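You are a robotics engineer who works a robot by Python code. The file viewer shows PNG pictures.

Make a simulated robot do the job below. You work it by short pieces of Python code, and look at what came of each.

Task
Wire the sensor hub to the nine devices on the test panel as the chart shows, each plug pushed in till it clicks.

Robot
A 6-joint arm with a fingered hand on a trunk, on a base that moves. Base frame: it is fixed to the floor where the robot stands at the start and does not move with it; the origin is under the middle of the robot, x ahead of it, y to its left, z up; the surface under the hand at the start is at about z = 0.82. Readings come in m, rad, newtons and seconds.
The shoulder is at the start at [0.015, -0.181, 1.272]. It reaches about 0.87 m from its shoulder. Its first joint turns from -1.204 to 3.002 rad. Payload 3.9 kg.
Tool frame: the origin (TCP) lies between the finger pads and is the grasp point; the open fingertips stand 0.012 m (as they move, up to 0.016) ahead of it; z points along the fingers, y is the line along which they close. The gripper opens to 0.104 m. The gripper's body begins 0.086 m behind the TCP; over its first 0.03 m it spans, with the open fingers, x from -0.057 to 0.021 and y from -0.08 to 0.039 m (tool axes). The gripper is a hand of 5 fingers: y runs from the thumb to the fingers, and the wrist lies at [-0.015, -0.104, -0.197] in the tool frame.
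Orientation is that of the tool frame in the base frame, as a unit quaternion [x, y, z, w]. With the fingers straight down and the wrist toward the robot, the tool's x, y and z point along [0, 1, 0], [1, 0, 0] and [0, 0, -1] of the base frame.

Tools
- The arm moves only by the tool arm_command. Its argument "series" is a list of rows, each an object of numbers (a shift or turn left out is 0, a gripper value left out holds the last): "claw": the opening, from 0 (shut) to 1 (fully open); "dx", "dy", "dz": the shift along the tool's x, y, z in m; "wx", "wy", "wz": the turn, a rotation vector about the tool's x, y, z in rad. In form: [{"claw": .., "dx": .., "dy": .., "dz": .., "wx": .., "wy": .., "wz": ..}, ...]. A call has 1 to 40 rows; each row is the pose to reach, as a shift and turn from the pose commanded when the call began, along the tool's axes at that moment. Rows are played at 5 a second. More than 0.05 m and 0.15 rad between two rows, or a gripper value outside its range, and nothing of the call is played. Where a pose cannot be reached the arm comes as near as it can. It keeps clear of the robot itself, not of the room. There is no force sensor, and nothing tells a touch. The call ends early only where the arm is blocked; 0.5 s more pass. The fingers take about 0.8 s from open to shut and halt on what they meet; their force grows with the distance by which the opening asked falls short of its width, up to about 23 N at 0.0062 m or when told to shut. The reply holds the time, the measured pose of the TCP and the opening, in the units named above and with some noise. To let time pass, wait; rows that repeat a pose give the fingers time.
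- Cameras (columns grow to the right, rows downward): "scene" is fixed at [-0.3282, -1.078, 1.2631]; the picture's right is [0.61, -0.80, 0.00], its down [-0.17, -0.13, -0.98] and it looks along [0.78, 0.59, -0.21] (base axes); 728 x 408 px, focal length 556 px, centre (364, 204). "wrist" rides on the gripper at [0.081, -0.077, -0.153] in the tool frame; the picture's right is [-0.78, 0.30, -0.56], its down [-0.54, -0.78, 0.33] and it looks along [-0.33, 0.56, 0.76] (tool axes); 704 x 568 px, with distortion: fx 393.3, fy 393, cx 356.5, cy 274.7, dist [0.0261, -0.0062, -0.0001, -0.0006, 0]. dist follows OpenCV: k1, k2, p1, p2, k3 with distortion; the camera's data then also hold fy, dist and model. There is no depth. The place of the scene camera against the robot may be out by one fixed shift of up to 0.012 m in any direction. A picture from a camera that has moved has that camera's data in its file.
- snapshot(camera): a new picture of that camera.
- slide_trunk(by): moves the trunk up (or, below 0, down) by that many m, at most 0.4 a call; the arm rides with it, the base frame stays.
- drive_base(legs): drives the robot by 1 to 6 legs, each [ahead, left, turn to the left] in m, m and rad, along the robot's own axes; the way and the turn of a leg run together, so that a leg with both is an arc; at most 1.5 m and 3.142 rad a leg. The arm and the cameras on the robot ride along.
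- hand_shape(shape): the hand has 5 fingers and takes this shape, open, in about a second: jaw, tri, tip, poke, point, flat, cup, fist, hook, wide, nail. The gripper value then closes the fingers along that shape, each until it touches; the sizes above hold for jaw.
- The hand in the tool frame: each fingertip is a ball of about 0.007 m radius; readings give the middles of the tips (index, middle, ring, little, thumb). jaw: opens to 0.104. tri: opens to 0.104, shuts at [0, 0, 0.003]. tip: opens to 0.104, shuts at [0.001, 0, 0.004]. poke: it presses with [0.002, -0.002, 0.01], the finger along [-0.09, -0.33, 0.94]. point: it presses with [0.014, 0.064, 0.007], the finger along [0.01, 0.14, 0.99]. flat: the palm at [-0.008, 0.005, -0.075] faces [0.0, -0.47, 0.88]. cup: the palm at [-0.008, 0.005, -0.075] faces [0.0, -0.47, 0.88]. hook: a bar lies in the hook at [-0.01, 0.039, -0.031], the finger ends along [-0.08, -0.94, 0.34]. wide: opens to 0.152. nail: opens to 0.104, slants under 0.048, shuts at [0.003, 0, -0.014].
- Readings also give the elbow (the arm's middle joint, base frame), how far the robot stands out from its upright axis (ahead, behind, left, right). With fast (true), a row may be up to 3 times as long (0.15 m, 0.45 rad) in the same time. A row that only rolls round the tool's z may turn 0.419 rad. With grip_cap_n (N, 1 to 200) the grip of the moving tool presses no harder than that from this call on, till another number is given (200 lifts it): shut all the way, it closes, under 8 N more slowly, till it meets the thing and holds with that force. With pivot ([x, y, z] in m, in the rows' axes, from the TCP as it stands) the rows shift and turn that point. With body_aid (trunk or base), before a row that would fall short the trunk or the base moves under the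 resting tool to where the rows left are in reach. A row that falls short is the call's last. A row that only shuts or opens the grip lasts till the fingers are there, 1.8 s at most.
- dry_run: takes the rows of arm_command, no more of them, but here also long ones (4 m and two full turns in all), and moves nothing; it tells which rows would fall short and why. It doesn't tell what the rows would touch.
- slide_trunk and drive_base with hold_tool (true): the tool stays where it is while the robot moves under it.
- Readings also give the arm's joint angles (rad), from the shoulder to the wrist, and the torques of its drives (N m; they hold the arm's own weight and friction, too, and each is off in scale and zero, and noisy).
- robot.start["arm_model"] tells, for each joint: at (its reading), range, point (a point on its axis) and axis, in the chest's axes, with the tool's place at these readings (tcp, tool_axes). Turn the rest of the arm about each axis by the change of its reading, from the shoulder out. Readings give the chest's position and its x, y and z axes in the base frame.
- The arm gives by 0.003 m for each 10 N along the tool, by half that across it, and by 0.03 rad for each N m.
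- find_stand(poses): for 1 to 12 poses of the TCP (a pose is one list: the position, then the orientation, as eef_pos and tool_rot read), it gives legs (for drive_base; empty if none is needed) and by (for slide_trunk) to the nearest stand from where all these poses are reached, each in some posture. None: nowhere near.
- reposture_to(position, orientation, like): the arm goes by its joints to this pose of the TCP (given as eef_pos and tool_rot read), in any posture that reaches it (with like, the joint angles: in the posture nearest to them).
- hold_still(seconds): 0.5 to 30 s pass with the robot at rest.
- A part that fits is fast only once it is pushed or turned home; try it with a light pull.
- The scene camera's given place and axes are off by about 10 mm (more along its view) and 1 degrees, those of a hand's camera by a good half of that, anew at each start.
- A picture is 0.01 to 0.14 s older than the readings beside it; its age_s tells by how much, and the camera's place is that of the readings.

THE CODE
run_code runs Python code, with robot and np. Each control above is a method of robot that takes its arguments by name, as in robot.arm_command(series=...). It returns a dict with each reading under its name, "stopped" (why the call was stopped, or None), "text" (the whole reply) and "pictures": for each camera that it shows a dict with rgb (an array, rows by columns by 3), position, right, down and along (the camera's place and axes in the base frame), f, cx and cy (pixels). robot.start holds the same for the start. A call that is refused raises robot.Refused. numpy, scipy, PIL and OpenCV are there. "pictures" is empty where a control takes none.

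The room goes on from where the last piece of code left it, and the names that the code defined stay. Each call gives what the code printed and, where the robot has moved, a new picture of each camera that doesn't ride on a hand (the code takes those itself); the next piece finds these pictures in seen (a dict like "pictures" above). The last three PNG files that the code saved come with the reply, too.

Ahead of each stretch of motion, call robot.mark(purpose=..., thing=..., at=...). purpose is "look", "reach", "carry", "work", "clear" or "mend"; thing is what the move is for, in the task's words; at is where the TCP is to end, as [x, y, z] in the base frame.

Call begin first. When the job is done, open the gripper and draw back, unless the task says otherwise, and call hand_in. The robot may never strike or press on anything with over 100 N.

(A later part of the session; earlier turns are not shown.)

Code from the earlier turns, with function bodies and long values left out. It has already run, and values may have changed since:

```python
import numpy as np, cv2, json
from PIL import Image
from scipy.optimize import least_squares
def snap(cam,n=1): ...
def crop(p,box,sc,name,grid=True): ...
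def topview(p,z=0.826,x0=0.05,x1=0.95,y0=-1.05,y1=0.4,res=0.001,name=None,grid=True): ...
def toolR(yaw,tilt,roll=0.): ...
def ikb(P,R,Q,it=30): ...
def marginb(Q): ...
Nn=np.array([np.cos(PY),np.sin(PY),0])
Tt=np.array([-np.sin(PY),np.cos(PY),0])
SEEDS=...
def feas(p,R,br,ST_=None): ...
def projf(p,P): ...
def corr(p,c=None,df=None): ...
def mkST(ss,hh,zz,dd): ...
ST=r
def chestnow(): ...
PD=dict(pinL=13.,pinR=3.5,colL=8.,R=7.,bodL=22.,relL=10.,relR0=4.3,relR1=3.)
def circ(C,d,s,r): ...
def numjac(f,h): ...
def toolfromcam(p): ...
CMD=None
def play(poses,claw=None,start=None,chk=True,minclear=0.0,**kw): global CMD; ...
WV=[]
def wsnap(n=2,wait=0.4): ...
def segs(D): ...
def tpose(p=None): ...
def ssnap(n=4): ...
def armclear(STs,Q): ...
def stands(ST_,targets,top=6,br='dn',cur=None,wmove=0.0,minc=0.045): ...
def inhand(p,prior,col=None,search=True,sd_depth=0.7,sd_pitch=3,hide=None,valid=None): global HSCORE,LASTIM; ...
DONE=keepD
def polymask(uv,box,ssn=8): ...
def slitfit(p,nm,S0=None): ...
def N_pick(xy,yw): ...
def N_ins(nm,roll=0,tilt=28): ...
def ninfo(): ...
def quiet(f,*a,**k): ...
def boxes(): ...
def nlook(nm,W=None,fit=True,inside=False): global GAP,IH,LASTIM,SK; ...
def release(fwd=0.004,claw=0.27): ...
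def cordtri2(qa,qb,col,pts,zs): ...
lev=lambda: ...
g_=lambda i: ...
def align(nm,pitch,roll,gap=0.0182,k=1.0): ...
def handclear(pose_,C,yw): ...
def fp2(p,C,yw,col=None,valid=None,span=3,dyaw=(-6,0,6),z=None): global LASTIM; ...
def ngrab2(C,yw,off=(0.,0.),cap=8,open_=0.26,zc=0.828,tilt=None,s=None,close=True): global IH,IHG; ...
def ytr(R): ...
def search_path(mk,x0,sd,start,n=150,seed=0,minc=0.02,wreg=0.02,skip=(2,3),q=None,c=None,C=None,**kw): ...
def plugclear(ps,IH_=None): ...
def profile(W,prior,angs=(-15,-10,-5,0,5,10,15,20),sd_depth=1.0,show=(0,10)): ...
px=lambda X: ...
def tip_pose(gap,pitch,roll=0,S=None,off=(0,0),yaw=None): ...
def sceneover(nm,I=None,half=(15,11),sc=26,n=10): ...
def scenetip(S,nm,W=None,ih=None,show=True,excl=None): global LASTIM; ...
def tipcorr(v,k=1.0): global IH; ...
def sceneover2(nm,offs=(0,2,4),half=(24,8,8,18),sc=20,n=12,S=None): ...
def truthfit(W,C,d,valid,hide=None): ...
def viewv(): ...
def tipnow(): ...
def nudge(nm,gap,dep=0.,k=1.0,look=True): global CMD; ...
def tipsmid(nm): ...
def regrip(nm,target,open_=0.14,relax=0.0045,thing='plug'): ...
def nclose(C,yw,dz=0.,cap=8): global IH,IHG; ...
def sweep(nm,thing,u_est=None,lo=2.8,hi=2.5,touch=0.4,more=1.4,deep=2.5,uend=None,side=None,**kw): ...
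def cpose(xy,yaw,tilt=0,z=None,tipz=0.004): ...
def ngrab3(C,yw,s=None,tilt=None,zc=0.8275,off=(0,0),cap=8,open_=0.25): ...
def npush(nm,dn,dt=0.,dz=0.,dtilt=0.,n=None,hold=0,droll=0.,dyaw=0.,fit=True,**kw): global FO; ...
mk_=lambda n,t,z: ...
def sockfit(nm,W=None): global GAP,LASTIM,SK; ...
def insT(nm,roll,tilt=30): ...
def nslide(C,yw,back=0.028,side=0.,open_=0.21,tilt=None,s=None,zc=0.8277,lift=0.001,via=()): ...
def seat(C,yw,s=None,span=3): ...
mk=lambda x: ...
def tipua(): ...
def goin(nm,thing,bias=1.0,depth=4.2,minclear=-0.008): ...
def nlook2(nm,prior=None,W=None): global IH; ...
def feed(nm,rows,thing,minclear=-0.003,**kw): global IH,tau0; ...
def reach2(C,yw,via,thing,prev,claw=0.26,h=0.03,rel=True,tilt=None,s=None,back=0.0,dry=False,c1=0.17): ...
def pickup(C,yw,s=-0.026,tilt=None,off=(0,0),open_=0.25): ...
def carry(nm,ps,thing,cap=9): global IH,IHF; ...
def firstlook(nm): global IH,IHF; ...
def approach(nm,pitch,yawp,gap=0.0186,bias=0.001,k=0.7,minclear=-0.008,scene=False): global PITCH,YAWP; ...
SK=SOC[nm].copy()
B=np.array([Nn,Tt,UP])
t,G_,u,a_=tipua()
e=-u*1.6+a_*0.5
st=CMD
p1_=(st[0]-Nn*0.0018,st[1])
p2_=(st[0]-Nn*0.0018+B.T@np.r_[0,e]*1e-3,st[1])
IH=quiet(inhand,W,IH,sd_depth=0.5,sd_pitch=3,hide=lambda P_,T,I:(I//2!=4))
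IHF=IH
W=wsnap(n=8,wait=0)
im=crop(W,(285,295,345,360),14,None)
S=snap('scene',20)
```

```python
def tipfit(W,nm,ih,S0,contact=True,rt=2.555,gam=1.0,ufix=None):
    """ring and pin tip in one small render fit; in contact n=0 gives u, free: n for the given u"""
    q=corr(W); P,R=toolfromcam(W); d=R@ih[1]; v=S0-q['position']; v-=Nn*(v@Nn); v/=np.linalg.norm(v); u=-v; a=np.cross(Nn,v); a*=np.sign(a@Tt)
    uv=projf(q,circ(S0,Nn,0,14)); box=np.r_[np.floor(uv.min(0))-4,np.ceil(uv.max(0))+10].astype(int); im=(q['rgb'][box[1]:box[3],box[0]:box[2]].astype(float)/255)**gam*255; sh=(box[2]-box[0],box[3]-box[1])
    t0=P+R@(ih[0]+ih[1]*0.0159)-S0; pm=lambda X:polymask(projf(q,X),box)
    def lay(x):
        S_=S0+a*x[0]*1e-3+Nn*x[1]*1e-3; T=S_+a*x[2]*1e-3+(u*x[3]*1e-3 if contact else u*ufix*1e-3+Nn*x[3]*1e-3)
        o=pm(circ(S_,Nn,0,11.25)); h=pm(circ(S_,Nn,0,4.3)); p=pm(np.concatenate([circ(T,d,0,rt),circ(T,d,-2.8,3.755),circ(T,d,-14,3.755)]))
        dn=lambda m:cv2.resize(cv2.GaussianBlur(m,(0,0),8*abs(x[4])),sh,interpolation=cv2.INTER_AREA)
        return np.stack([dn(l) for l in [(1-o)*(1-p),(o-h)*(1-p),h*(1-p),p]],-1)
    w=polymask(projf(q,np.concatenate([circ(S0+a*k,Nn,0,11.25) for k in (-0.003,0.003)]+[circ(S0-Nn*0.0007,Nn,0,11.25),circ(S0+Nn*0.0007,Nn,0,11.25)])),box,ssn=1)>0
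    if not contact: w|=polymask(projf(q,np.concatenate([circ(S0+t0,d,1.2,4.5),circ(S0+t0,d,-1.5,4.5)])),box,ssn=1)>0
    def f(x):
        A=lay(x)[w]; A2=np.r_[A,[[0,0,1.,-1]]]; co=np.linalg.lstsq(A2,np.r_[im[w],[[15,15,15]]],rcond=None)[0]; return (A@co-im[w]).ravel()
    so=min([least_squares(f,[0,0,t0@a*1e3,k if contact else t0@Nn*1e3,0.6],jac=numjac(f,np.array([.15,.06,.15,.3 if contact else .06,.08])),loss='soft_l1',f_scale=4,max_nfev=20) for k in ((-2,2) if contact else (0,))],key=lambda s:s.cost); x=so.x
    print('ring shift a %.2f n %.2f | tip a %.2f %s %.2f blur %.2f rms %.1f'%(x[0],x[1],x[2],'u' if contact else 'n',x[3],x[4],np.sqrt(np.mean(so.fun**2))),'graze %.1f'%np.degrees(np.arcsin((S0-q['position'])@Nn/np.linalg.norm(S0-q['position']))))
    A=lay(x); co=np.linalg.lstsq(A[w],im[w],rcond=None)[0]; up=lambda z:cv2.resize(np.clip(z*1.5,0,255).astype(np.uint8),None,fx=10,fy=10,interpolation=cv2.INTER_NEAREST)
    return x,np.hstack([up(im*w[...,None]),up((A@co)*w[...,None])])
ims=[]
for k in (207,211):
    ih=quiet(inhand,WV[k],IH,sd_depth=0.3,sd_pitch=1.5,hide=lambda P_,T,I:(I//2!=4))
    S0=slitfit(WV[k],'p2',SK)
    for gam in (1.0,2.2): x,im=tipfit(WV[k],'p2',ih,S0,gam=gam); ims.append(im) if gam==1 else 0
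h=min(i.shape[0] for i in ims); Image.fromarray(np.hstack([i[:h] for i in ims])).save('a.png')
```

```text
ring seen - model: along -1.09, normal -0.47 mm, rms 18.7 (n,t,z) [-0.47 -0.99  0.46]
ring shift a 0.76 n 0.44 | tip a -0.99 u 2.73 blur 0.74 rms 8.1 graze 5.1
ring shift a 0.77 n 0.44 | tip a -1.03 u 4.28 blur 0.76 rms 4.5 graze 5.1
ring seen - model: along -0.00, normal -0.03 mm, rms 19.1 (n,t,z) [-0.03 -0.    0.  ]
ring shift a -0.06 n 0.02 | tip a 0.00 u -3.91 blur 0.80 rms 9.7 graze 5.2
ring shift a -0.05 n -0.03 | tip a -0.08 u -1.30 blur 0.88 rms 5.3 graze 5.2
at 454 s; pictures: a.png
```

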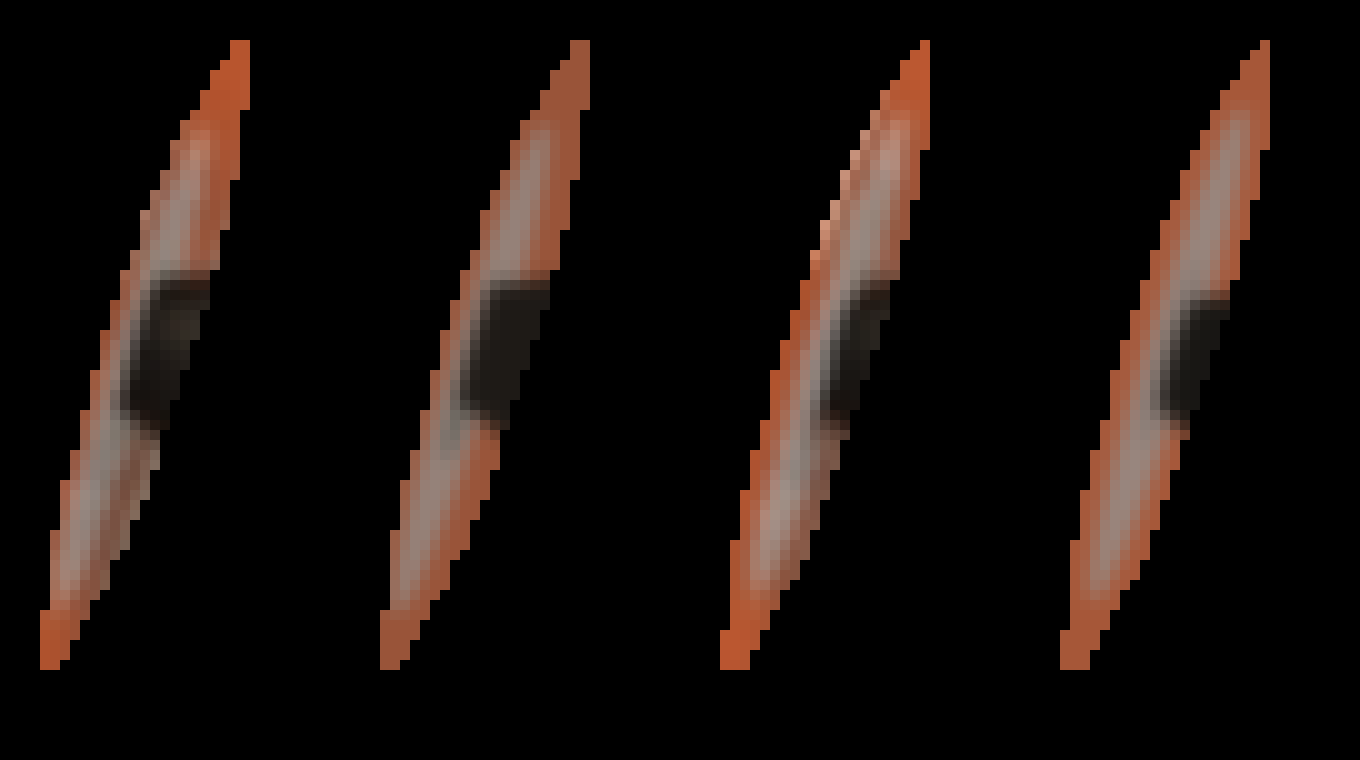

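```python
t,G_,u,a_=tipua(); P,R=tpose(); st=CMD; e=u*1.5+a_*0.1
p1_=(P-Nn*0.0036,st[1]); p2_=(P-Nn*0.0046+B.T@np.r_[0,e]*1e-3,st[1])
robot.mark(purpose='mend',thing='orange plug at port 2',at=p2_[0].tolist())
quiet(play,[p1_,p2_],start=st,minclear=-0.008); W=wsnap(n=6,wait=0.3); print('pose err',(B@(tpose()[0]-CMD[0])*1e3).round(1))
IH=quiet(inhand,W,IHF,sd_depth=0.4,sd_pitch=2,hide=lambda P_,T,I:(I//2!=4)); nlook('p2',fit=False); Image.fromarray(LASTIM).save('a.png'); tipua()
_=profile(W,IH,angs=(-6,-3,0,3,6),show=(),sd_depth=1.5)
```

```text
tip n 0.5 u -1.2 a -0.4; grip u -0.7 a 0.1 u [0.43 0.9 ]
pose err [0.5 0.3 1.4]
t 454.8 plug z 0.8725 tips above plug -0.3 1.7 tips s -22.1 y plug -1.0 tips 10.4 -13.0 level at tilt 25.5 yaw 1.8 reading 8.0
rings ['p1', 'p2', 'p3'] score 60 socket - model [-0.8 -0.3  0.7]
collar (n,t,z) mm [-18.57   0.05   1.73] tip [-2.58 -0.61  2.05] yaw,pitch deg [-2.38  1.15]
tip n -2.6 u 1.6 a -1.4; grip u 1.6 a 0.5 u [0.43 0.9 ]
-6 [ 0.6  0.  -1.2 -0.1] level tilt 20.0 yaw 4.2 score 48.7 {0: -0.27, 1: 0.21, 2: -0.48, 3: 0.14, 4: 0.22, 5: 0.03, 6: 0.91, 7: -0.17, 10: -0.19, 12: 0.25, 14: -0.13}
-3 [ 0.2  0.1  0.6 -0.1] level tilt 22.8 yaw 2.9 score 54.1 {0: -0.07, 1: 0.09, 2: -0.18, 3: -0.11, 4: 0.59, 5: -0.19, 6: 1.12, 7: -0.05, 8: -0.72, 10: -0.01, 12: 0.39, 14: -0.12}
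0 [-0.   0.   0.4  0. ] level tilt 25.5 yaw 1.8 score 60.3 {0: 0.05, 1: 0.01, 2: -0.13, 3: -0.27, 4: 0.4, 5: -0.26, 6: 0.65, 7: -0.06, 8: -0.13, 10: -0.02, 12: 0.01, 14: 0.13}
3 [-0.2 -0.  -0.8  0.1] level tilt 28.3 yaw 0.6 score 58.4 {0: 0.08, 1: -0.01, 2: -0.19, 3: -0.28, 4: 0.3, 5: -0.32, 6: 0.29, 7: -0.03, 8: 0.21, 10: -0.14, 12: -0.27, 14: 0.67}
6 [-0.3 -0.2 -4.8  0.3] level tilt 31.1 yaw -0.5 score 53.2 {0: -0.01, 1: 0.12, 2: -0.52, 3: -0.11, 4: -0.3, 5: -0.19, 7: 0.12, 8: 0.32, 10: -0.13, 12: 0.02}
at 455 s; pictures: scene, a.png
```

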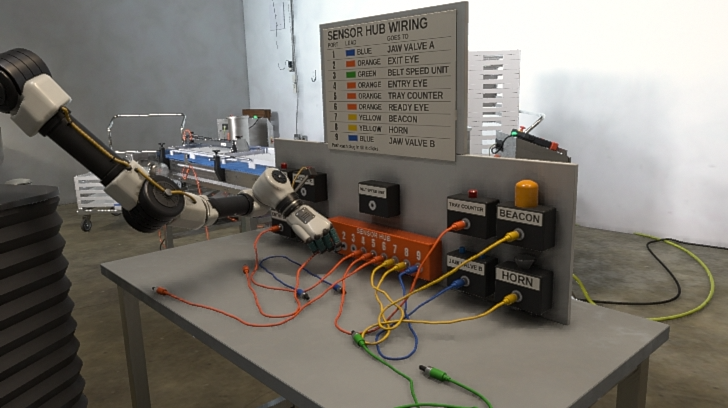

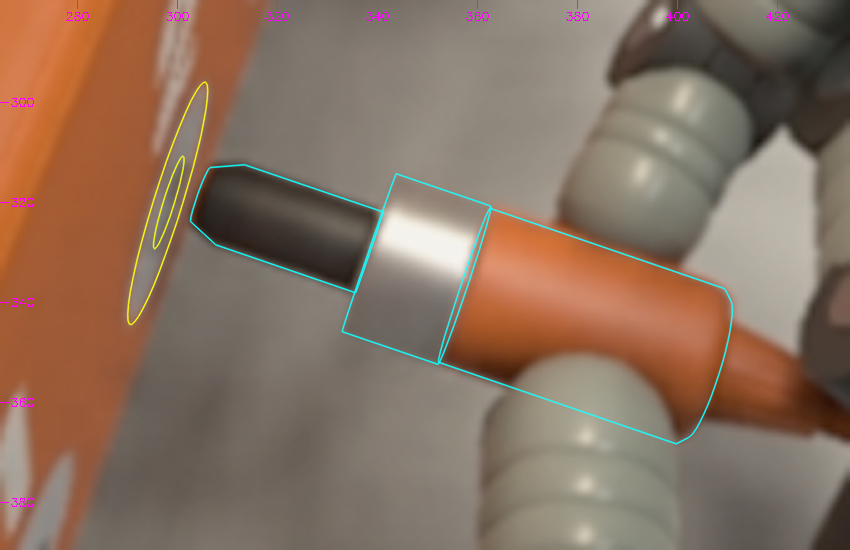

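```python
IHF=IH
t,G_,u,a_=tipua(); e=u*0.4-t[1:]; n0=t[0]
feed('p2',[np.r_[0.4,e],np.r_[-n0-1.0,e],np.r_[-n0+0.4,e],np.r_[-n0+1.8,e],np.r_[-n0+3.0,e],np.r_[-n0+4.0,e]],'orange plug into port 2',minclear=-0.008); Image.fromarray(LASTIM).save('a.png'); _=tipua()
```

```text
tip n -2.6 u 1.6 a -1.4; grip u 1.6 a 0.5 u [0.43 0.9 ]
force [ 1.1  0.3 -0.4] pose err [-1.   0.3 -0.4] clear (0.022, 'READY', 0, 0)
t 456.3 plug z 0.8704 tips above plug -0.3 1.7 tips s -22.1 y plug -1.0 tips 10.4 -13.0 level at tilt 25.3 yaw 1.9 reading 8.0
rings [] score 53 socket - model [-0.8 -0.3  0.7]
collar (n,t,z) mm [-12.99   1.18  -0.27] tip [2.99 0.56 0.14] yaw,pitch deg [-2.23  1.48]
tip n 3.0 u 0.4 a 0.4; grip u 0.1 a 2.4 u [0.43 0.9 ]
at 456 s; pictures: scene, a.png
```

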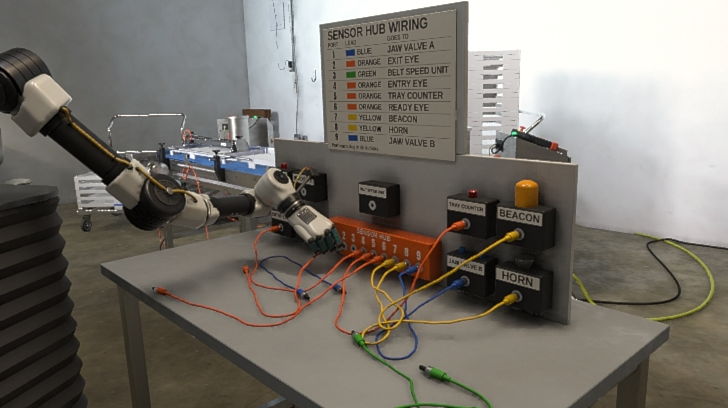

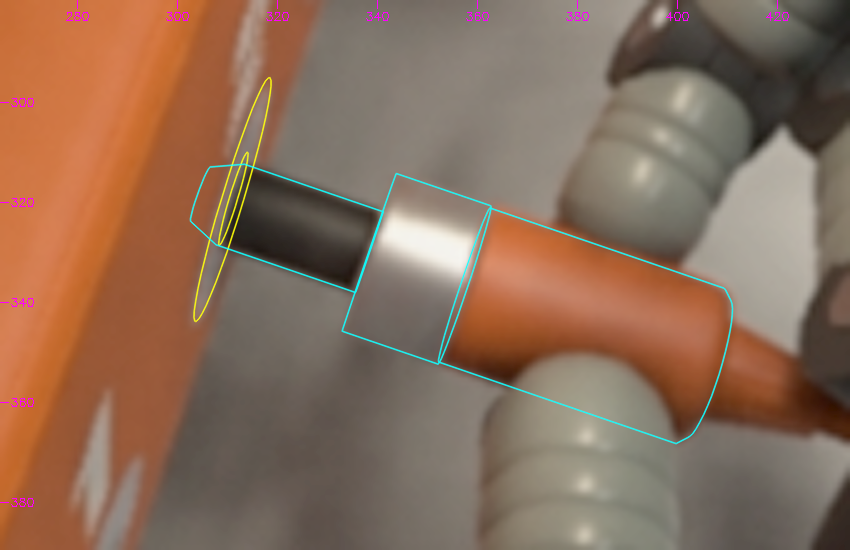

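```python
npush('p2',0.0078,-0.0016,0.0008,dtilt=1,n=3,claw=0,grip_cap_n=16); Image.fromarray(LASTIM).save('a.png')
```

```text
t 457.5 force [2.6 0.  0.7] pose err [-0.9  0.6 -1.6] clear (0.02, 'READY', 0, 0)
gap 6.6 (colour 6.6) slant 0.2 (nose toward t 0.90 z -0.43) side 1.2 tips mid (n,t,z) [-27.9   1.3  -1.5] rings 0
at 458 s; pictures: scene, a.png
```

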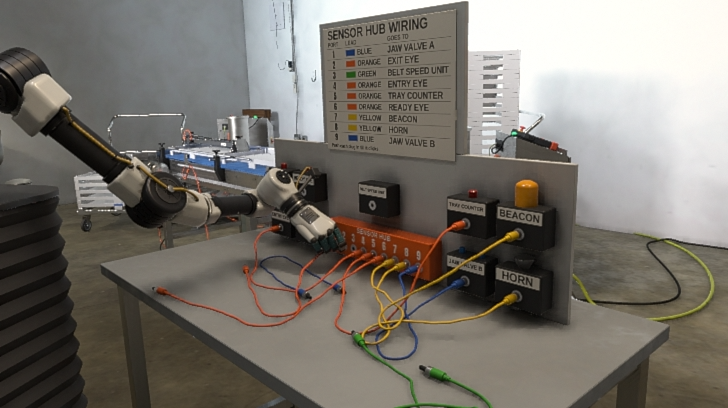

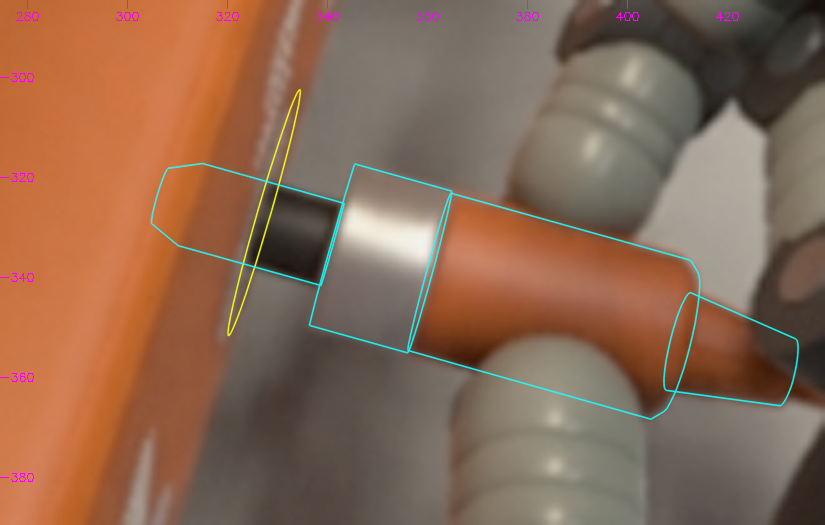

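```python
npush('p2',0.0125,0.0,0.001,n=3,claw=0,grip_cap_n=24); Image.fromarray(LASTIM).save('a.png')
```

```text
t 458.9 force [16.7 -2.1 -0.1] pose err [-8.4  0.4 -1.4] clear (0.016, 'hub', 11, 0)
gap 4.7 (colour 4.8) slant 1.4 (nose toward t 0.90 z -0.43) side 0.6 tips mid (n,t,z) [-23.8   0.1   0.3] rings 0
at 459 s; pictures: scene, a.png
```

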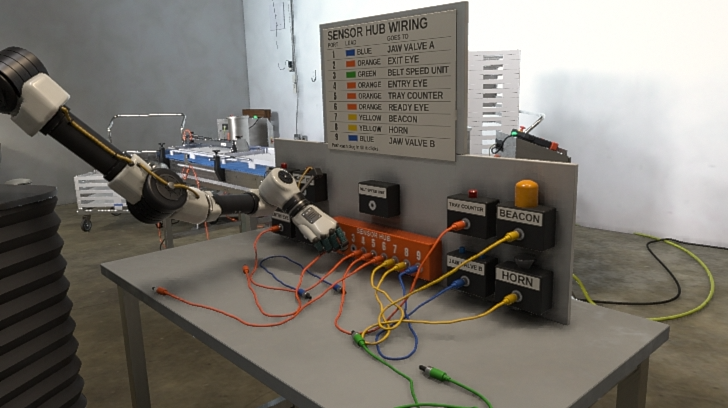

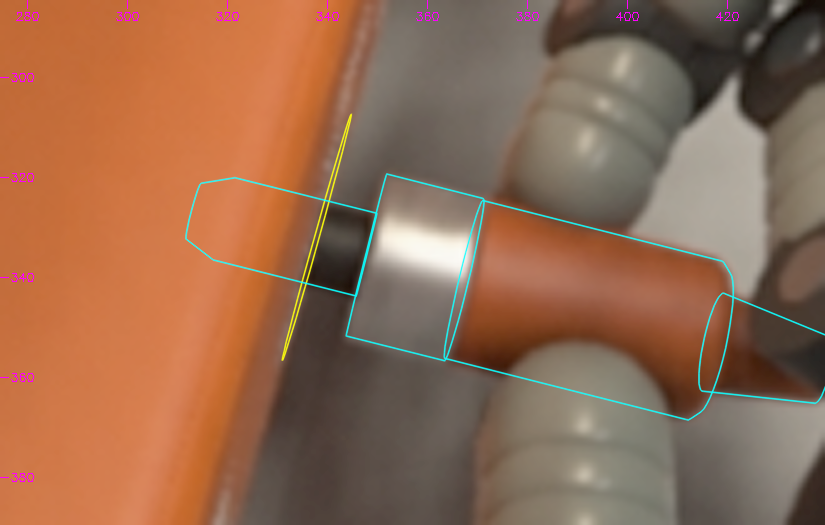

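```python
Image.fromarray(WV[-1]['rgb']).save('w.png'); S=snap('scene',6); crop(S,(280,195,380,290),9,'s.png'); print(ytr(tpose()[1]),ytr(CMD[1]),(np.array(ST['fingertips'])*1e3).round(1))
ih=quiet(inhand,WV[-1],IH,sd_depth=0.5,sd_pitch=4,hide=lambda P_,T,I:(I//2!=4)&(I//2!=0)); dd=tpose()[1]@ih[1]; print('plug dir',(B@dd).round(3))
```

```text
[-15.0227  27.4053  -0.0433] [-14.5856  27.7153  -0.1969] [[  4.4  10.6 -12.9]
 [ -7.5  -2.1 -59. ]
 [-25.2  -3.5 -65.1]
 [-36.6  -6.4 -69.7]
 [ -1.7 -11.7 -16. ]]
plug dir [0.998 0.049 0.049]
at 459 s; pictures: w.png, s.png
```

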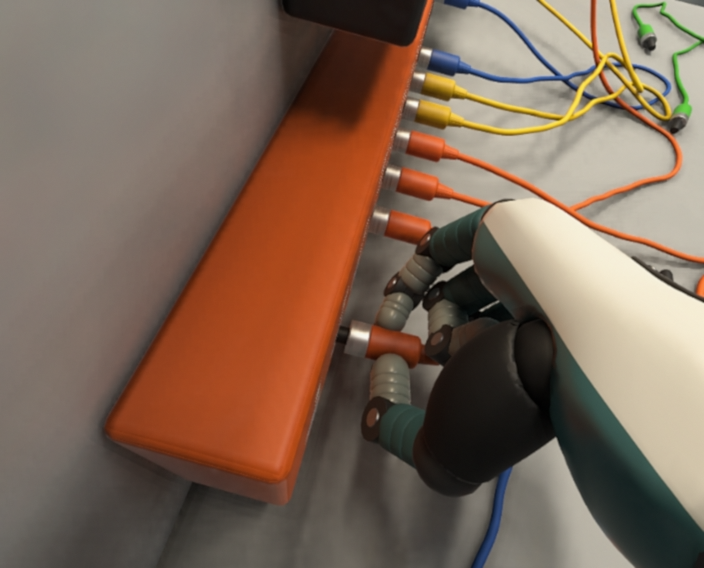

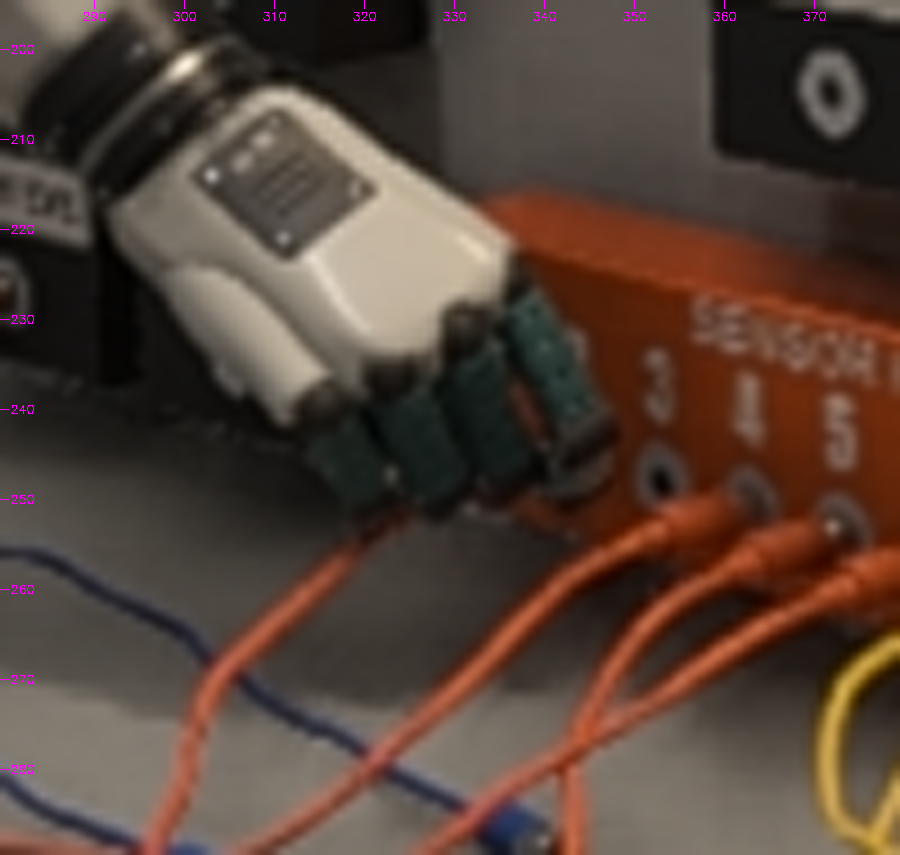

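```python
npush('p2',0.0015,0.0014,0.0008,n=2,claw=0,grip_cap_n=24); Image.fromarray(LASTIM).save('a.png')
```

```text
t 459.8 force [14.6  0.2  1.5] pose err [-8.8 -2.1 -3.4] clear (0.015, 'hub', 11, 0)
gap 4.4 (colour 4.6) slant 1.4 (nose toward t 0.90 z -0.43) side 0.1 tips mid (n,t,z) [-22.8  -1.   -0.9] rings 0
at 460 s; pictures: scene, a.png
```

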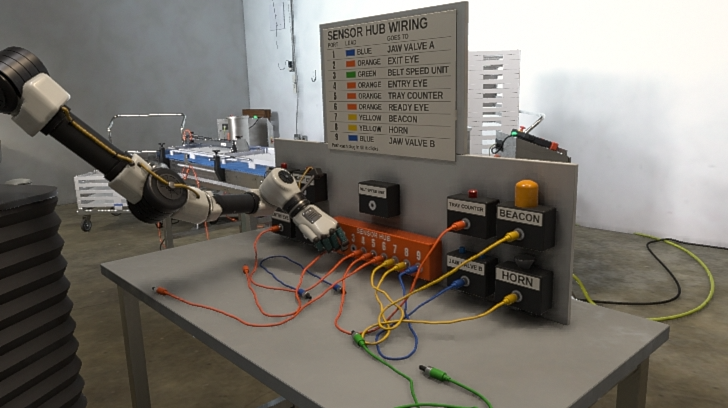

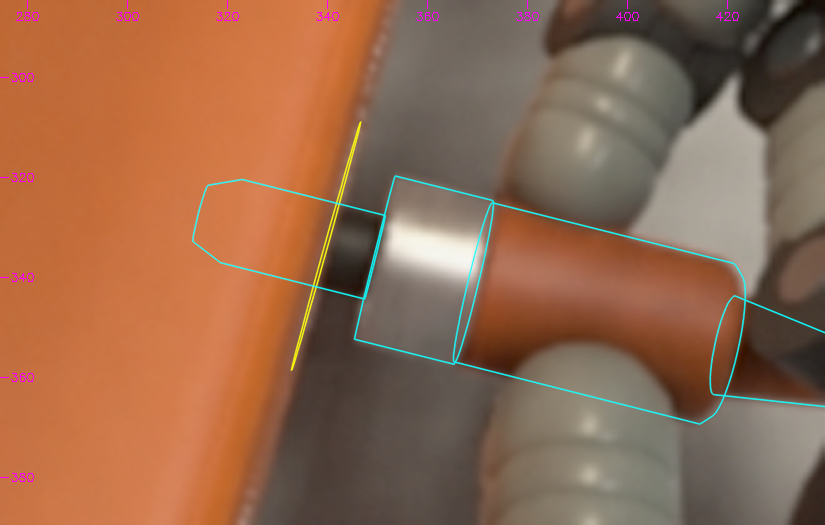

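```python
W=wsnap(n=4,wait=0); print(tipsmid('p2'))
regrip('p2',(-46.5,0,-1.2),open_=0.14,relax=0.008,thing='orange plug into port 2'); Image.fromarray(LASTIM).save('a.png'); print((np.array(ST['fingertips'])*1e3).round(1))
```

```text
[-0.0236 -0.0014 -0.0001]
shift [-23.7  -0.7  -4.4] (0.027, 'boot p4', 10, 0)
pose err [-1.2 -0.8 -1.2]
gap 4.3 (colour 4.1) slant -0.1 (nose toward t 0.90 z -0.43) side 0.1 tips mid (n,t,z) [-47.8  -2.5  -2.1] rings 2
[[  3.   15.5 -14.4]
 [ -7.4  -4.2 -54.5]
 [-24.5  -5.2 -63.2]
 [-36.8  -5.9 -68.6]
 [ -1.  -13.4 -16.8]]
at 462 s; pictures: scene, a.png
```

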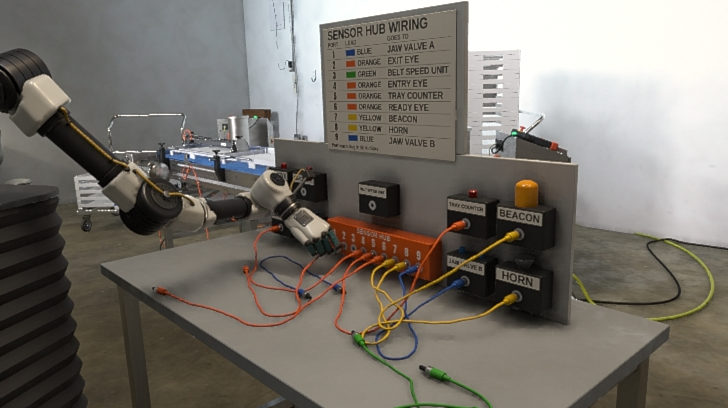

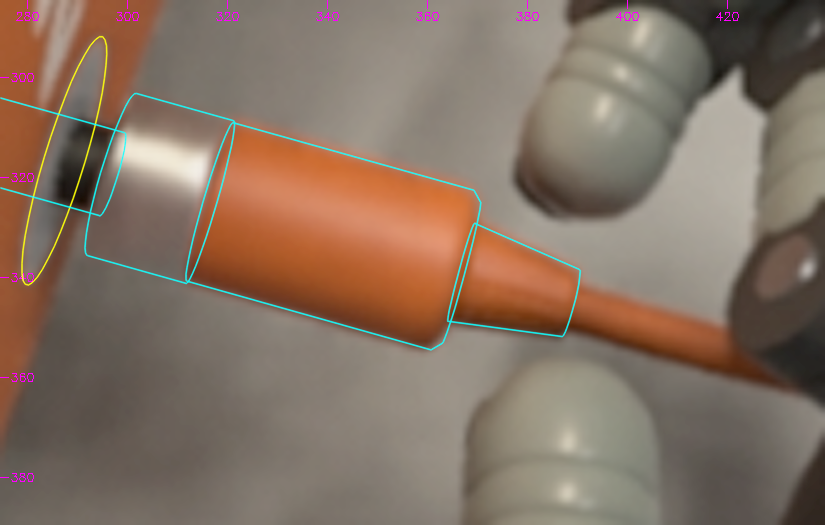

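```python
tau0=ST['joint torques']
npush('p2',0.0062,0.0008,0.0014,n=3,claw=0.025,grip_cap_n=24); Image.fromarray(LASTIM).save('a.png'); print((np.array(ST['fingertips'])[[0,4]]*1e3).round(1))
```

```text
t 462.8 force [5.6 3.3 4.1] pose err [-3.8 -2.3 -1.1] clear (0.025, 'boot p4', 10, 0)
gap 4.1 (colour 3.8) slant 1.1 (nose toward t 0.90 z -0.43) side 0.1 tips mid (n,t,z) [-43.4  -0.8  -0.5] rings 2
[[  4.4   8.  -14.3]
 [  0.7  -9.7 -15.7]]
at 463 s; pictures: scene, a.png
```

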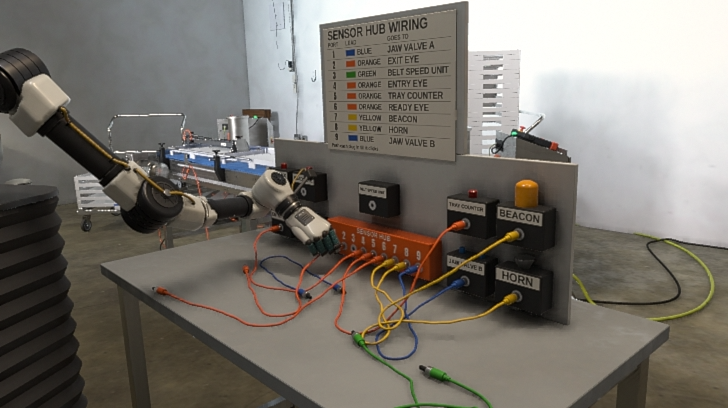

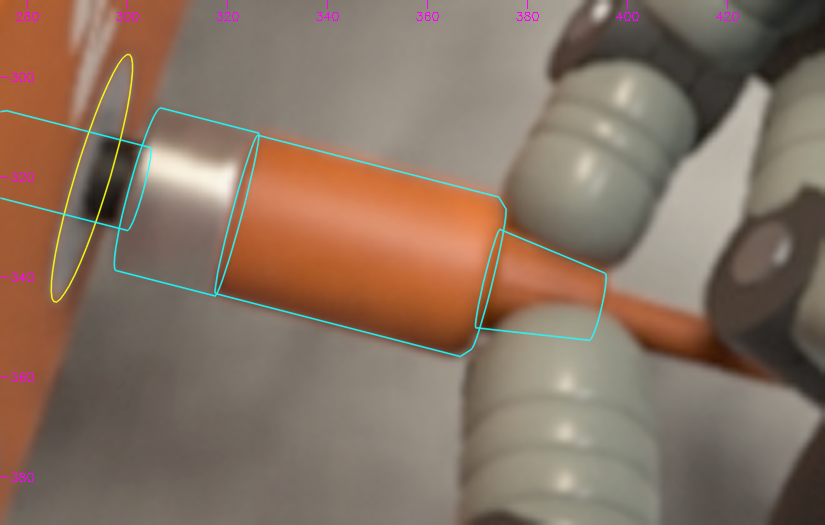

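```python
npush('p2',0.010,0.0008,-0.0002,n=3,claw=0.025,grip_cap_n=24); Image.fromarray(LASTIM).save('a.png'); print((np.array(ST['fingertips'])[[0,4]]*1e3).round(1))
```

```text
t 464.0 force [14.   1.5  0.8] pose err [-7.9 -1.3 -1.5] clear (0.023, 'READY', 0, 0)
gap 0.1 (colour 0.1) slant 0.5 (nose toward t 0.90 z -0.43) side -0.1 tips mid (n,t,z) [-38.2  -0.   -1.1] rings 1
[[  2.7   9.4 -12.8]
 [ -1.  -10.5 -17.1]]
at 464 s; pictures: scene, a.png
```

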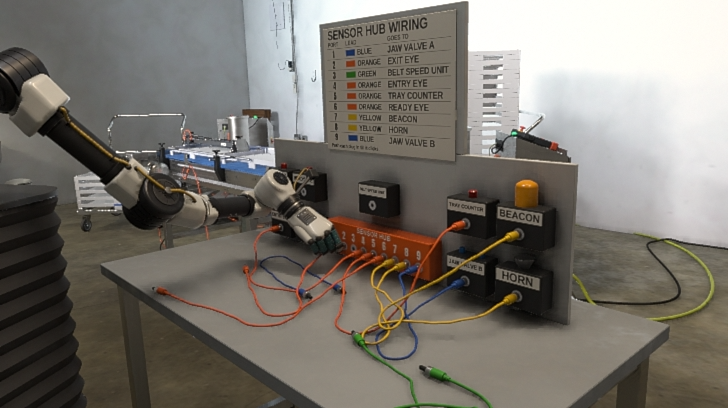

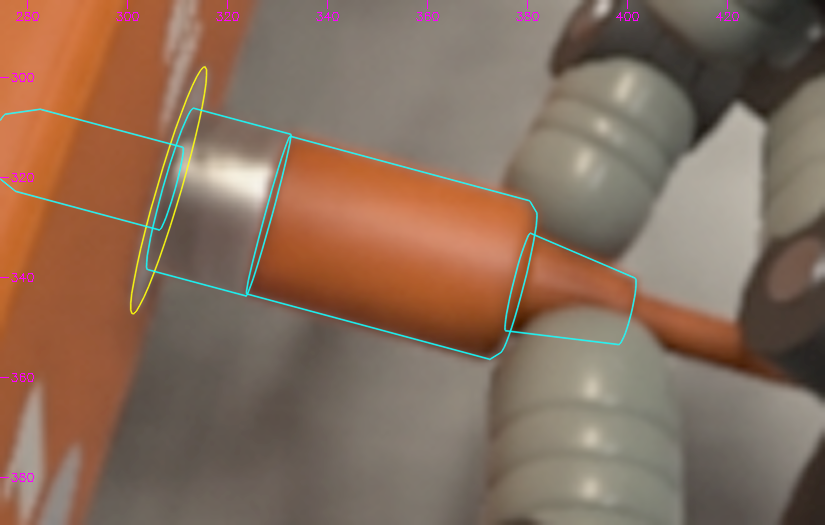

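```python
npush('p2',-0.0125,-0.0015,-0.0012,n=3,claw=0,grip_cap_n=16); Image.fromarray(LASTIM).save('a.png')
S=ssnap(6); topview(corr(S),z=0.826,x0=0.25,x1=0.85,y0=-0.55,y1=0.3,res=0.0007,name='t.png')
```

```text
t 465.0 force [-4.3  3.1  3.6] pose err [ 2.4 -0.9 -1. ] clear (0.023, 'boot p4', 10, 0)
gap -0.0 (colour -0.2) slant 0.3 (nose toward t 0.90 z -0.44) side 0.0 tips mid (n,t,z) [-38.7   0.1  -3.4] rings 2
at 465 s; pictures: scene, a.png, t.png
```

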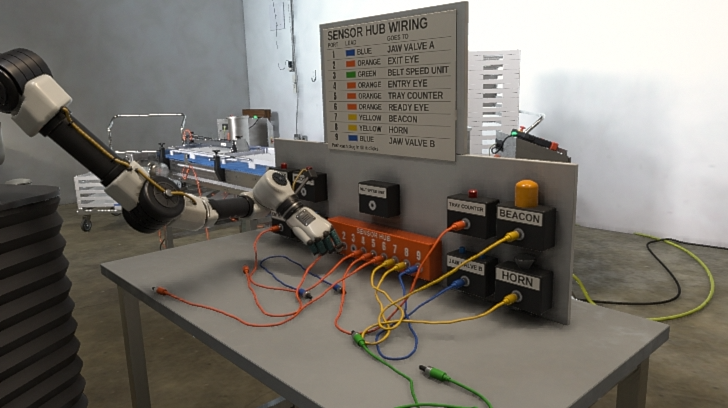

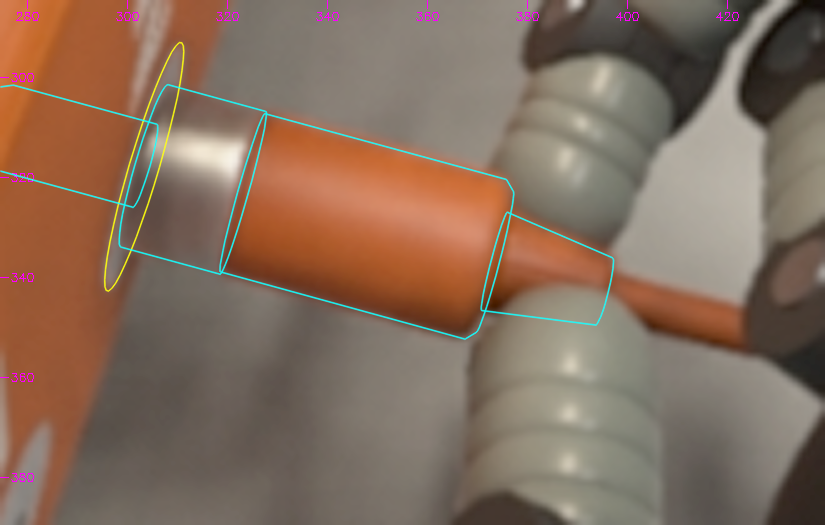

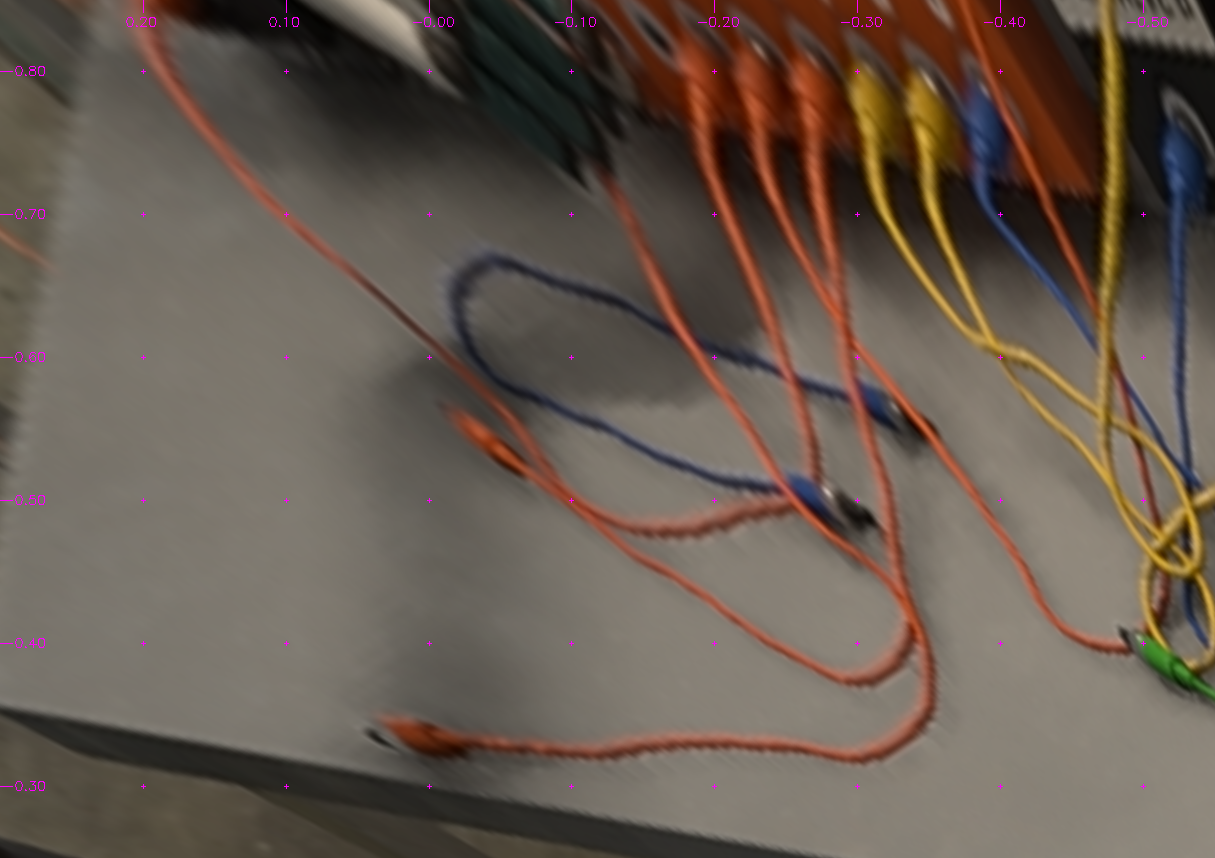

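```python
DONE.append('p2'); print(ST['trunk travel left (down, up)'])
def cp(xyz,yaw,tilt=0,roll=0,tipz=0.004):
    R=toolR(yaw,tilt,roll); return np.array(xyz,float)-R@np.array([0,0,tipz]),R
G1=mkST([0.23],[22],[0.02],[-0.01])
def fe(T):
    m,Q=feas(T[0],T[1],'dn',G1); return m[0].round(2),Q[0].round(2),armclear(G1,Q).round(3)
for nm_,T in [('pinch88',cp((0.669,-0.04,0.8285),88)),('pinch70',cp((0.662,-0.06,0.8285),72)),('pinch0',cp((0.64,-0.013,0.8285),0))]: print(nm_,fe(T))
for z in (0.95,1.05,1.12,1.18):
    for ro in (0,-30,-50): print(z,ro,fe(cp((0.64,-0.08,z),88,0,ro)))
for xyz in [(0.55,-0.12,1.12),(0.47,-0.14,1.03),(0.41,-0.15,0.93),(0.37,-0.16,0.85)]:
    for ro in (0,-20,-40): print(xyz,ro,fe(cp(xyz,88,0,ro)))
```

```text
[-0.395, 0.062]
pinch88 (np.float64(0.92), array([ 0.2 ,  0.56,  0.  ,  1.4 ,  0.33, -1.02,  0.39]), array([0.126]))
pinch70 (np.float64(0.92), array([ 0.19,  0.54,  0.  ,  1.4 ,  0.14, -1.09,  0.7 ]), array([0.119]))
pinch0 (np.float64(0.32), array([ 0.56,  0.23,  0.  ,  0.96, -0.43, -1.69,  1.8 ]), array([0.111]))
0.95 0 (np.float64(0.47), array([-0.01,  1.  ,  0.  ,  1.78,  0.63, -1.14,  0.67]), array([0.19]))
0.95 -30 (np.float64(0.27), array([-0.44,  1.04,  0.  ,  1.77, -0.37, -0.56,  1.57]), array([0.136]))
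0.95 -50 (np.float64(0.46), array([-0.43,  0.94,  0.  ,  1.55, -1.36, -0.55,  2.42]), array([0.08]))
1.05 0 (np.float64(-1.0), array([0., 0., 0., 0., 0., 0., 0.]), array([0.127]))
1.05 -30 (np.float64(-1.0), array([0., 0., 0., 0., 0., 0., 0.]), array([0.127]))
1.05 -50 (np.float64(-1.0), array([0., 0., 0., 0., 0., 0., 0.]), array([0.127]))
1.12 0 (np.float64(-1.0), array([0., 0., 0., 0., 0., 0., 0.]), array([0.127]))
1.12 -30 (np.float64(-1.0), array([0., 0., 0., 0., 0., 0., 0.]), array([0.127]))
1.12 -50 (np.float64(-1.0), array([0., 0., 0., 0., 0., 0., 0.]), array([0.127]))
1.18 0 (np.float64(0.17), array([ 0.44,  1.26,  0.  ,  1.9 ,  1.  , -1.58,  0.66]), array([0.221]))
1.18 -30 (np.float64(-1.0), array([0., 0., 0., 0., 0., 0., 0.]), array([0.127]))
1.18 -50 (np.float64(-1.0), array([0., 0., 0., 0., 0., 0., 0.]), array([0.127]))
(0.55, -0.12, 1.12) 0 (np.float64(-1.0), array([0., 0., 0., 0., 0., 0., 0.]), array([0.127]))
(0.55, -0.12, 1.12) -20 (np.float64(-1.0), array([0., 0., 0., 0., 0., 0., 0.]), array([0.127]))
(0.55, -0.12, 1.12) -40 (np.float64(-1.0), array([0., 0., 0., 0., 0., 0., 0.]), array([0.127]))
(0.47, -0.14, 1.03) 0 (np.float64(-1.0), array([0., 0., 0., 0., 0., 0., 0.]), array([0.127]))
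(0.47, -0.14, 1.03) -20 (np.float64(-1.0), array([0., 0., 0., 0., 0., 0., 0.]), array([0.127]))
(0.47, -0.14, 1.03) -40 (np.float64(-1.0), array([0., 0., 0., 0., 0., 0., 0.]), array([0.127]))
(0.41, -0.15, 0.93) 0 (np.float64(-1.0), array([0., 0., 0., 0., 0., 0., 0.]), array([0.127]))
(0.41, -0.15, 0.93) -20 (np.float64(-1.0), array([0., 0., 0., 0., 0., 0., 0.]), array([0.127]))
(0.41, -0.15, 0.93) -40 (np.float64(-1.0), array([0., 0., 0., 0., 0., 0., 0.]), array([0.127]))
(0.37, -0.16, 0.85) 0 (np.float64(-1.0), array([0., 0., 0., 0., 0., 0., 0.]), array([0.127]))
(0.37, -0.16, 0.85) -20 (np.float64(-1.0), array([0., 0., 0., 0., 0., 0., 0.]), array([0.127]))
(0.37, -0.16, 0.85) -40 (np.float64(-1.0), array([0., 0., 0., 0., 0., 0., 0.]), array([0.127]))
at 465 s; pictures: none, as the robot has not moved
```

```python
print(SEEDS)
c,Cc_=chestnow()
ORI=[(y_,t_,r_) for y_ in range(-30,151,15) for t_ in range(-45,61,15) for r_ in range(-60,61,15)]
RO=np.array([toolR(*o) for o in ORI])
def orimap(xyz,c=c,C=Cc_):
    P=(np.array(xyz)-RO@np.array([0,0,0.004])-c)@C; RR=np.einsum('ji,njk->nik',C,RO); best=np.full(len(RO),-1.)
    for sd in SEEDS['dn']:
        Q,E,SV=ikb(P,RR,np.tile(np.array(sd,float),(len(RO),1)),22); m=np.minimum(marginb(Q),SV*8); m[E>3e-4]=-1; m[(Q[:,1]>1.5)|(Q[:,5]>0)]=-1; best=np.maximum(best,m)
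    return best
O=np.array(ORI)
for xyz in [(0.66,-0.02,1.0),(0.66,-0.02,1.1),(0.65,-0.06,1.16),(0.58,-0.14,1.12),(0.52,-0.2,1.04),(0.46,-0.26,0.94),(0.43,-0.29,0.85)]:
    m=orimap(xyz); print(xyz,'n ok',(m>0.25).sum())
    for y_ in range(-30,151,30):
        k=(O[:,0]==y_)&(m>0.25)
        if k.any(): i=np.where(k)[0][np.argmin(np.hypot(O[k,1],O[k,2])-20*m[k])]; print('   ',O[i],m[i].round(2),end='')
    print()
```

```text
{'up': [[-0.45, 2.18, 0, 2.0, 0.8, -0.5, 1.4], [-0.6, 2.2, 0, 1.5, 0.8, -0.5, 2.7], [-0.6, 2.2, 0, 1.5, 0.8, -0.5, -0.5], [-0.6, 2.2, 0, 1.5, 0.8, -0.5, -2.5]], 'up+': [[-0.6, 2.2, 0, 1.5, -1.0, 1.0, 0.0], [-0.6, 2.2, 0, 1.5, -1.0, 1.0, 2.0], [-0.6, 2.2, 0, 1.5, -1.0, 1.0, -2.0]], 'dn': [[0.6, 0.5, 0, 1.2, -0.3, -1.2, 1.8], [0.6, 0.5, 0, 1.2, -0.3, -1.2, 0], [0.6, 0.5, 0, 1.2, -0.3, -1.2, -1.8]]}
(0.66, -0.02, 1.0) n ok 364
    [-30   0  60] 0.4    [  0  30 -15] 0.33    [ 30   0 -15] 0.28    [60  0  0] 0.29    [90  0  0] 0.56    [120   0   0] 0.51    [150   0   0] 0.55
(0.66, -0.02, 1.1) n ok 229
    [-30   0  60] 0.31    [  0  30 -30] 0.33    [ 30   0 -30] 0.32    [60 15  0] 0.31    [90  0  0] 0.32    [120   0   0] 0.4    [150   0   0] 0.36
(0.65, -0.06, 1.16) n ok 128
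    [-30  60 -30] 0.31    [  0  15 -45] 0.26    [ 30  15 -30] 0.28    [ 60   0 -30] 0.36    [90  0  0] 0.26    [120  15   0] 0.32    [150   0   0] 0.26
(0.58, -0.14, 1.12) n ok 42
    [-30  60 -45] 0.28    [  0  30 -45] 0.25    [ 30   0 -45] 0.26    [ 60 -30 -45] 0.38    [ 90 -45 -60] 0.29
(0.52, -0.2, 1.04) n ok 20
    [-30  60 -60] 0.26    [  0  45 -45] 0.25    [ 30   0 -60] 0.32    [ 60 -45 -45] 0.3
(0.46, -0.26, 0.94) n ok 28
    [-30  60 -45] 0.26    [  0  30 -45] 0.31    [ 30   0 -45] 0.32    [ 60 -45 -30] 0.33    [ 90 -45 -60] 0.27
(0.43, -0.29, 0.85) n ok 107
    [-30 -30  30] 0.25    [  0  15 -30] 0.4    [ 30 -15 -30] 0.45    [ 60 -30 -30] 0.32    [ 90 -15  60] 0.25    [120  15  45] 0.29    [150  15  45] 0.29
at 465 s; pictures: none, as the robot has not moved
```

```python
GS2=mkST(np.arange(-0.14,0.50,0.05),np.arange(-36,40,8),[-0.09,-0.03,0.03,0.075],np.arange(-0.25,0.021,0.045)); print(len(GS2))
TL=[cp((0.669,-0.04,0.8285),88),cp((0.66,-0.04,1.0),90),cp((0.64,-0.06,1.12),90),cp((0.55,-0.1,1.08),90),cp((0.46,-0.13,0.98),90),cp((0.39,-0.15,0.87),90)]
cur=(0.23,-0.01,22,0.02)
print('lay only'); _=stands(GS2,TL,cur=cur,wmove=0.3)
TI=N_ins('p1',-22)+N_ins('A')+N_pick(np.array([0.63,-0.1]),10)
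print('all'); _=stands(GS2,TL+TI,cur=cur,wmove=0.3)
```

```text
3640
lay only
s 0.16 d -0.03 h 12 z 0.07 margins [0.55 0.61 0.33 0.35 0.36 0.48] clear [0.14 0.19 0.21 0.21 0.26 0.17]
s 0.31 d 0.02 h -4 z 0.07 margins [0.51 0.59 0.34 0.42 0.45 0.59] clear [0.12 0.18 0.2  0.23 0.29 0.18]
s 0.21 d -0.03 h 4 z 0.07 margins [0.3  0.54 0.38 0.35 0.46 0.56] clear [0.13 0.19 0.2  0.21 0.24 0.18]
s 0.26 d 0.02 h -4 z 0.07 margins [0.45 0.48 0.32 0.32 0.44 0.56] clear [0.13 0.18 0.2  0.21 0.24 0.18]
s 0.26 d -0.03 h 4 z 0.07 margins [0.3  0.65 0.39 0.45 0.41 0.57] clear [0.13 0.19 0.2  0.24 0.28 0.17]
s 0.31 d -0.03 h -4 z 0.03 margins [0.37 0.59 0.34 0.32 0.51 0.5 ] clear [0.12 0.18 0.19 0.21 0.25 0.18]
all
s 0.21 d -0.03 h 20 z 0.07 margins [ 0.73  0.68  0.42 -1.   -1.   -1.    0.21 -1.    0.47 -1.    0.72  0.76] clear [0.14 0.19 0.22 0.32 0.32 0.32 0.05 0.32 0.1  0.32 0.06 0.11]
s 0.26 d -0.03 h 20 z 0.07 margins [ 0.68  0.75  0.42 -1.   -1.   -1.    0.24 -1.    0.54 -1.    0.82  0.88] clear [0.14 0.19 0.22 0.33 0.33 0.33 0.04 0.33 0.1  0.33 0.06 0.11]
s 0.21 d -0.07 h 20 z 0.03 margins [ 0.64  0.62  0.34 -1.   -1.   -1.    0.06 -1.    0.37 -1.    0.77  0.78] clear [0.14 0.19 0.21 0.36 0.36 0.36 0.05 0.36 0.1  0.36 0.06 0.11]
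s 0.21 d -0.03 h 12 z 0.07 margins [ 0.58  0.67  0.35  0.49 -1.    0.34 -1.   -1.    0.14 -1.    0.59  0.61] clear [0.14 0.19 0.21 0.26 0.34 0.16 0.34 0.34 0.1  0.34 0.06 0.11]
s 0.16 d -0.03 h 20 z 0.07 margins [ 0.69  0.64  0.33  0.18 -1.    0.21 -1.   -1.    0.32 -1.    0.62  0.65] clear [0.14 0.19 0.21 0.31 0.32 0.16 0.32 0.32 0.1  0.32 0.06 0.11]
s 0.21 d -0.03 h 4 z 0.03 margins [ 0.51  0.55  0.26  0.23  0.35  0.41 -1.   -1.    0.31 -1.    0.47  0.48] clear [0.13 0.19 0.2  0.18 0.24 0.17 0.36 0.36 0.1  0.36 0.06 0.1 ]
at 465 s; pictures: none, as the robot has not moved
```

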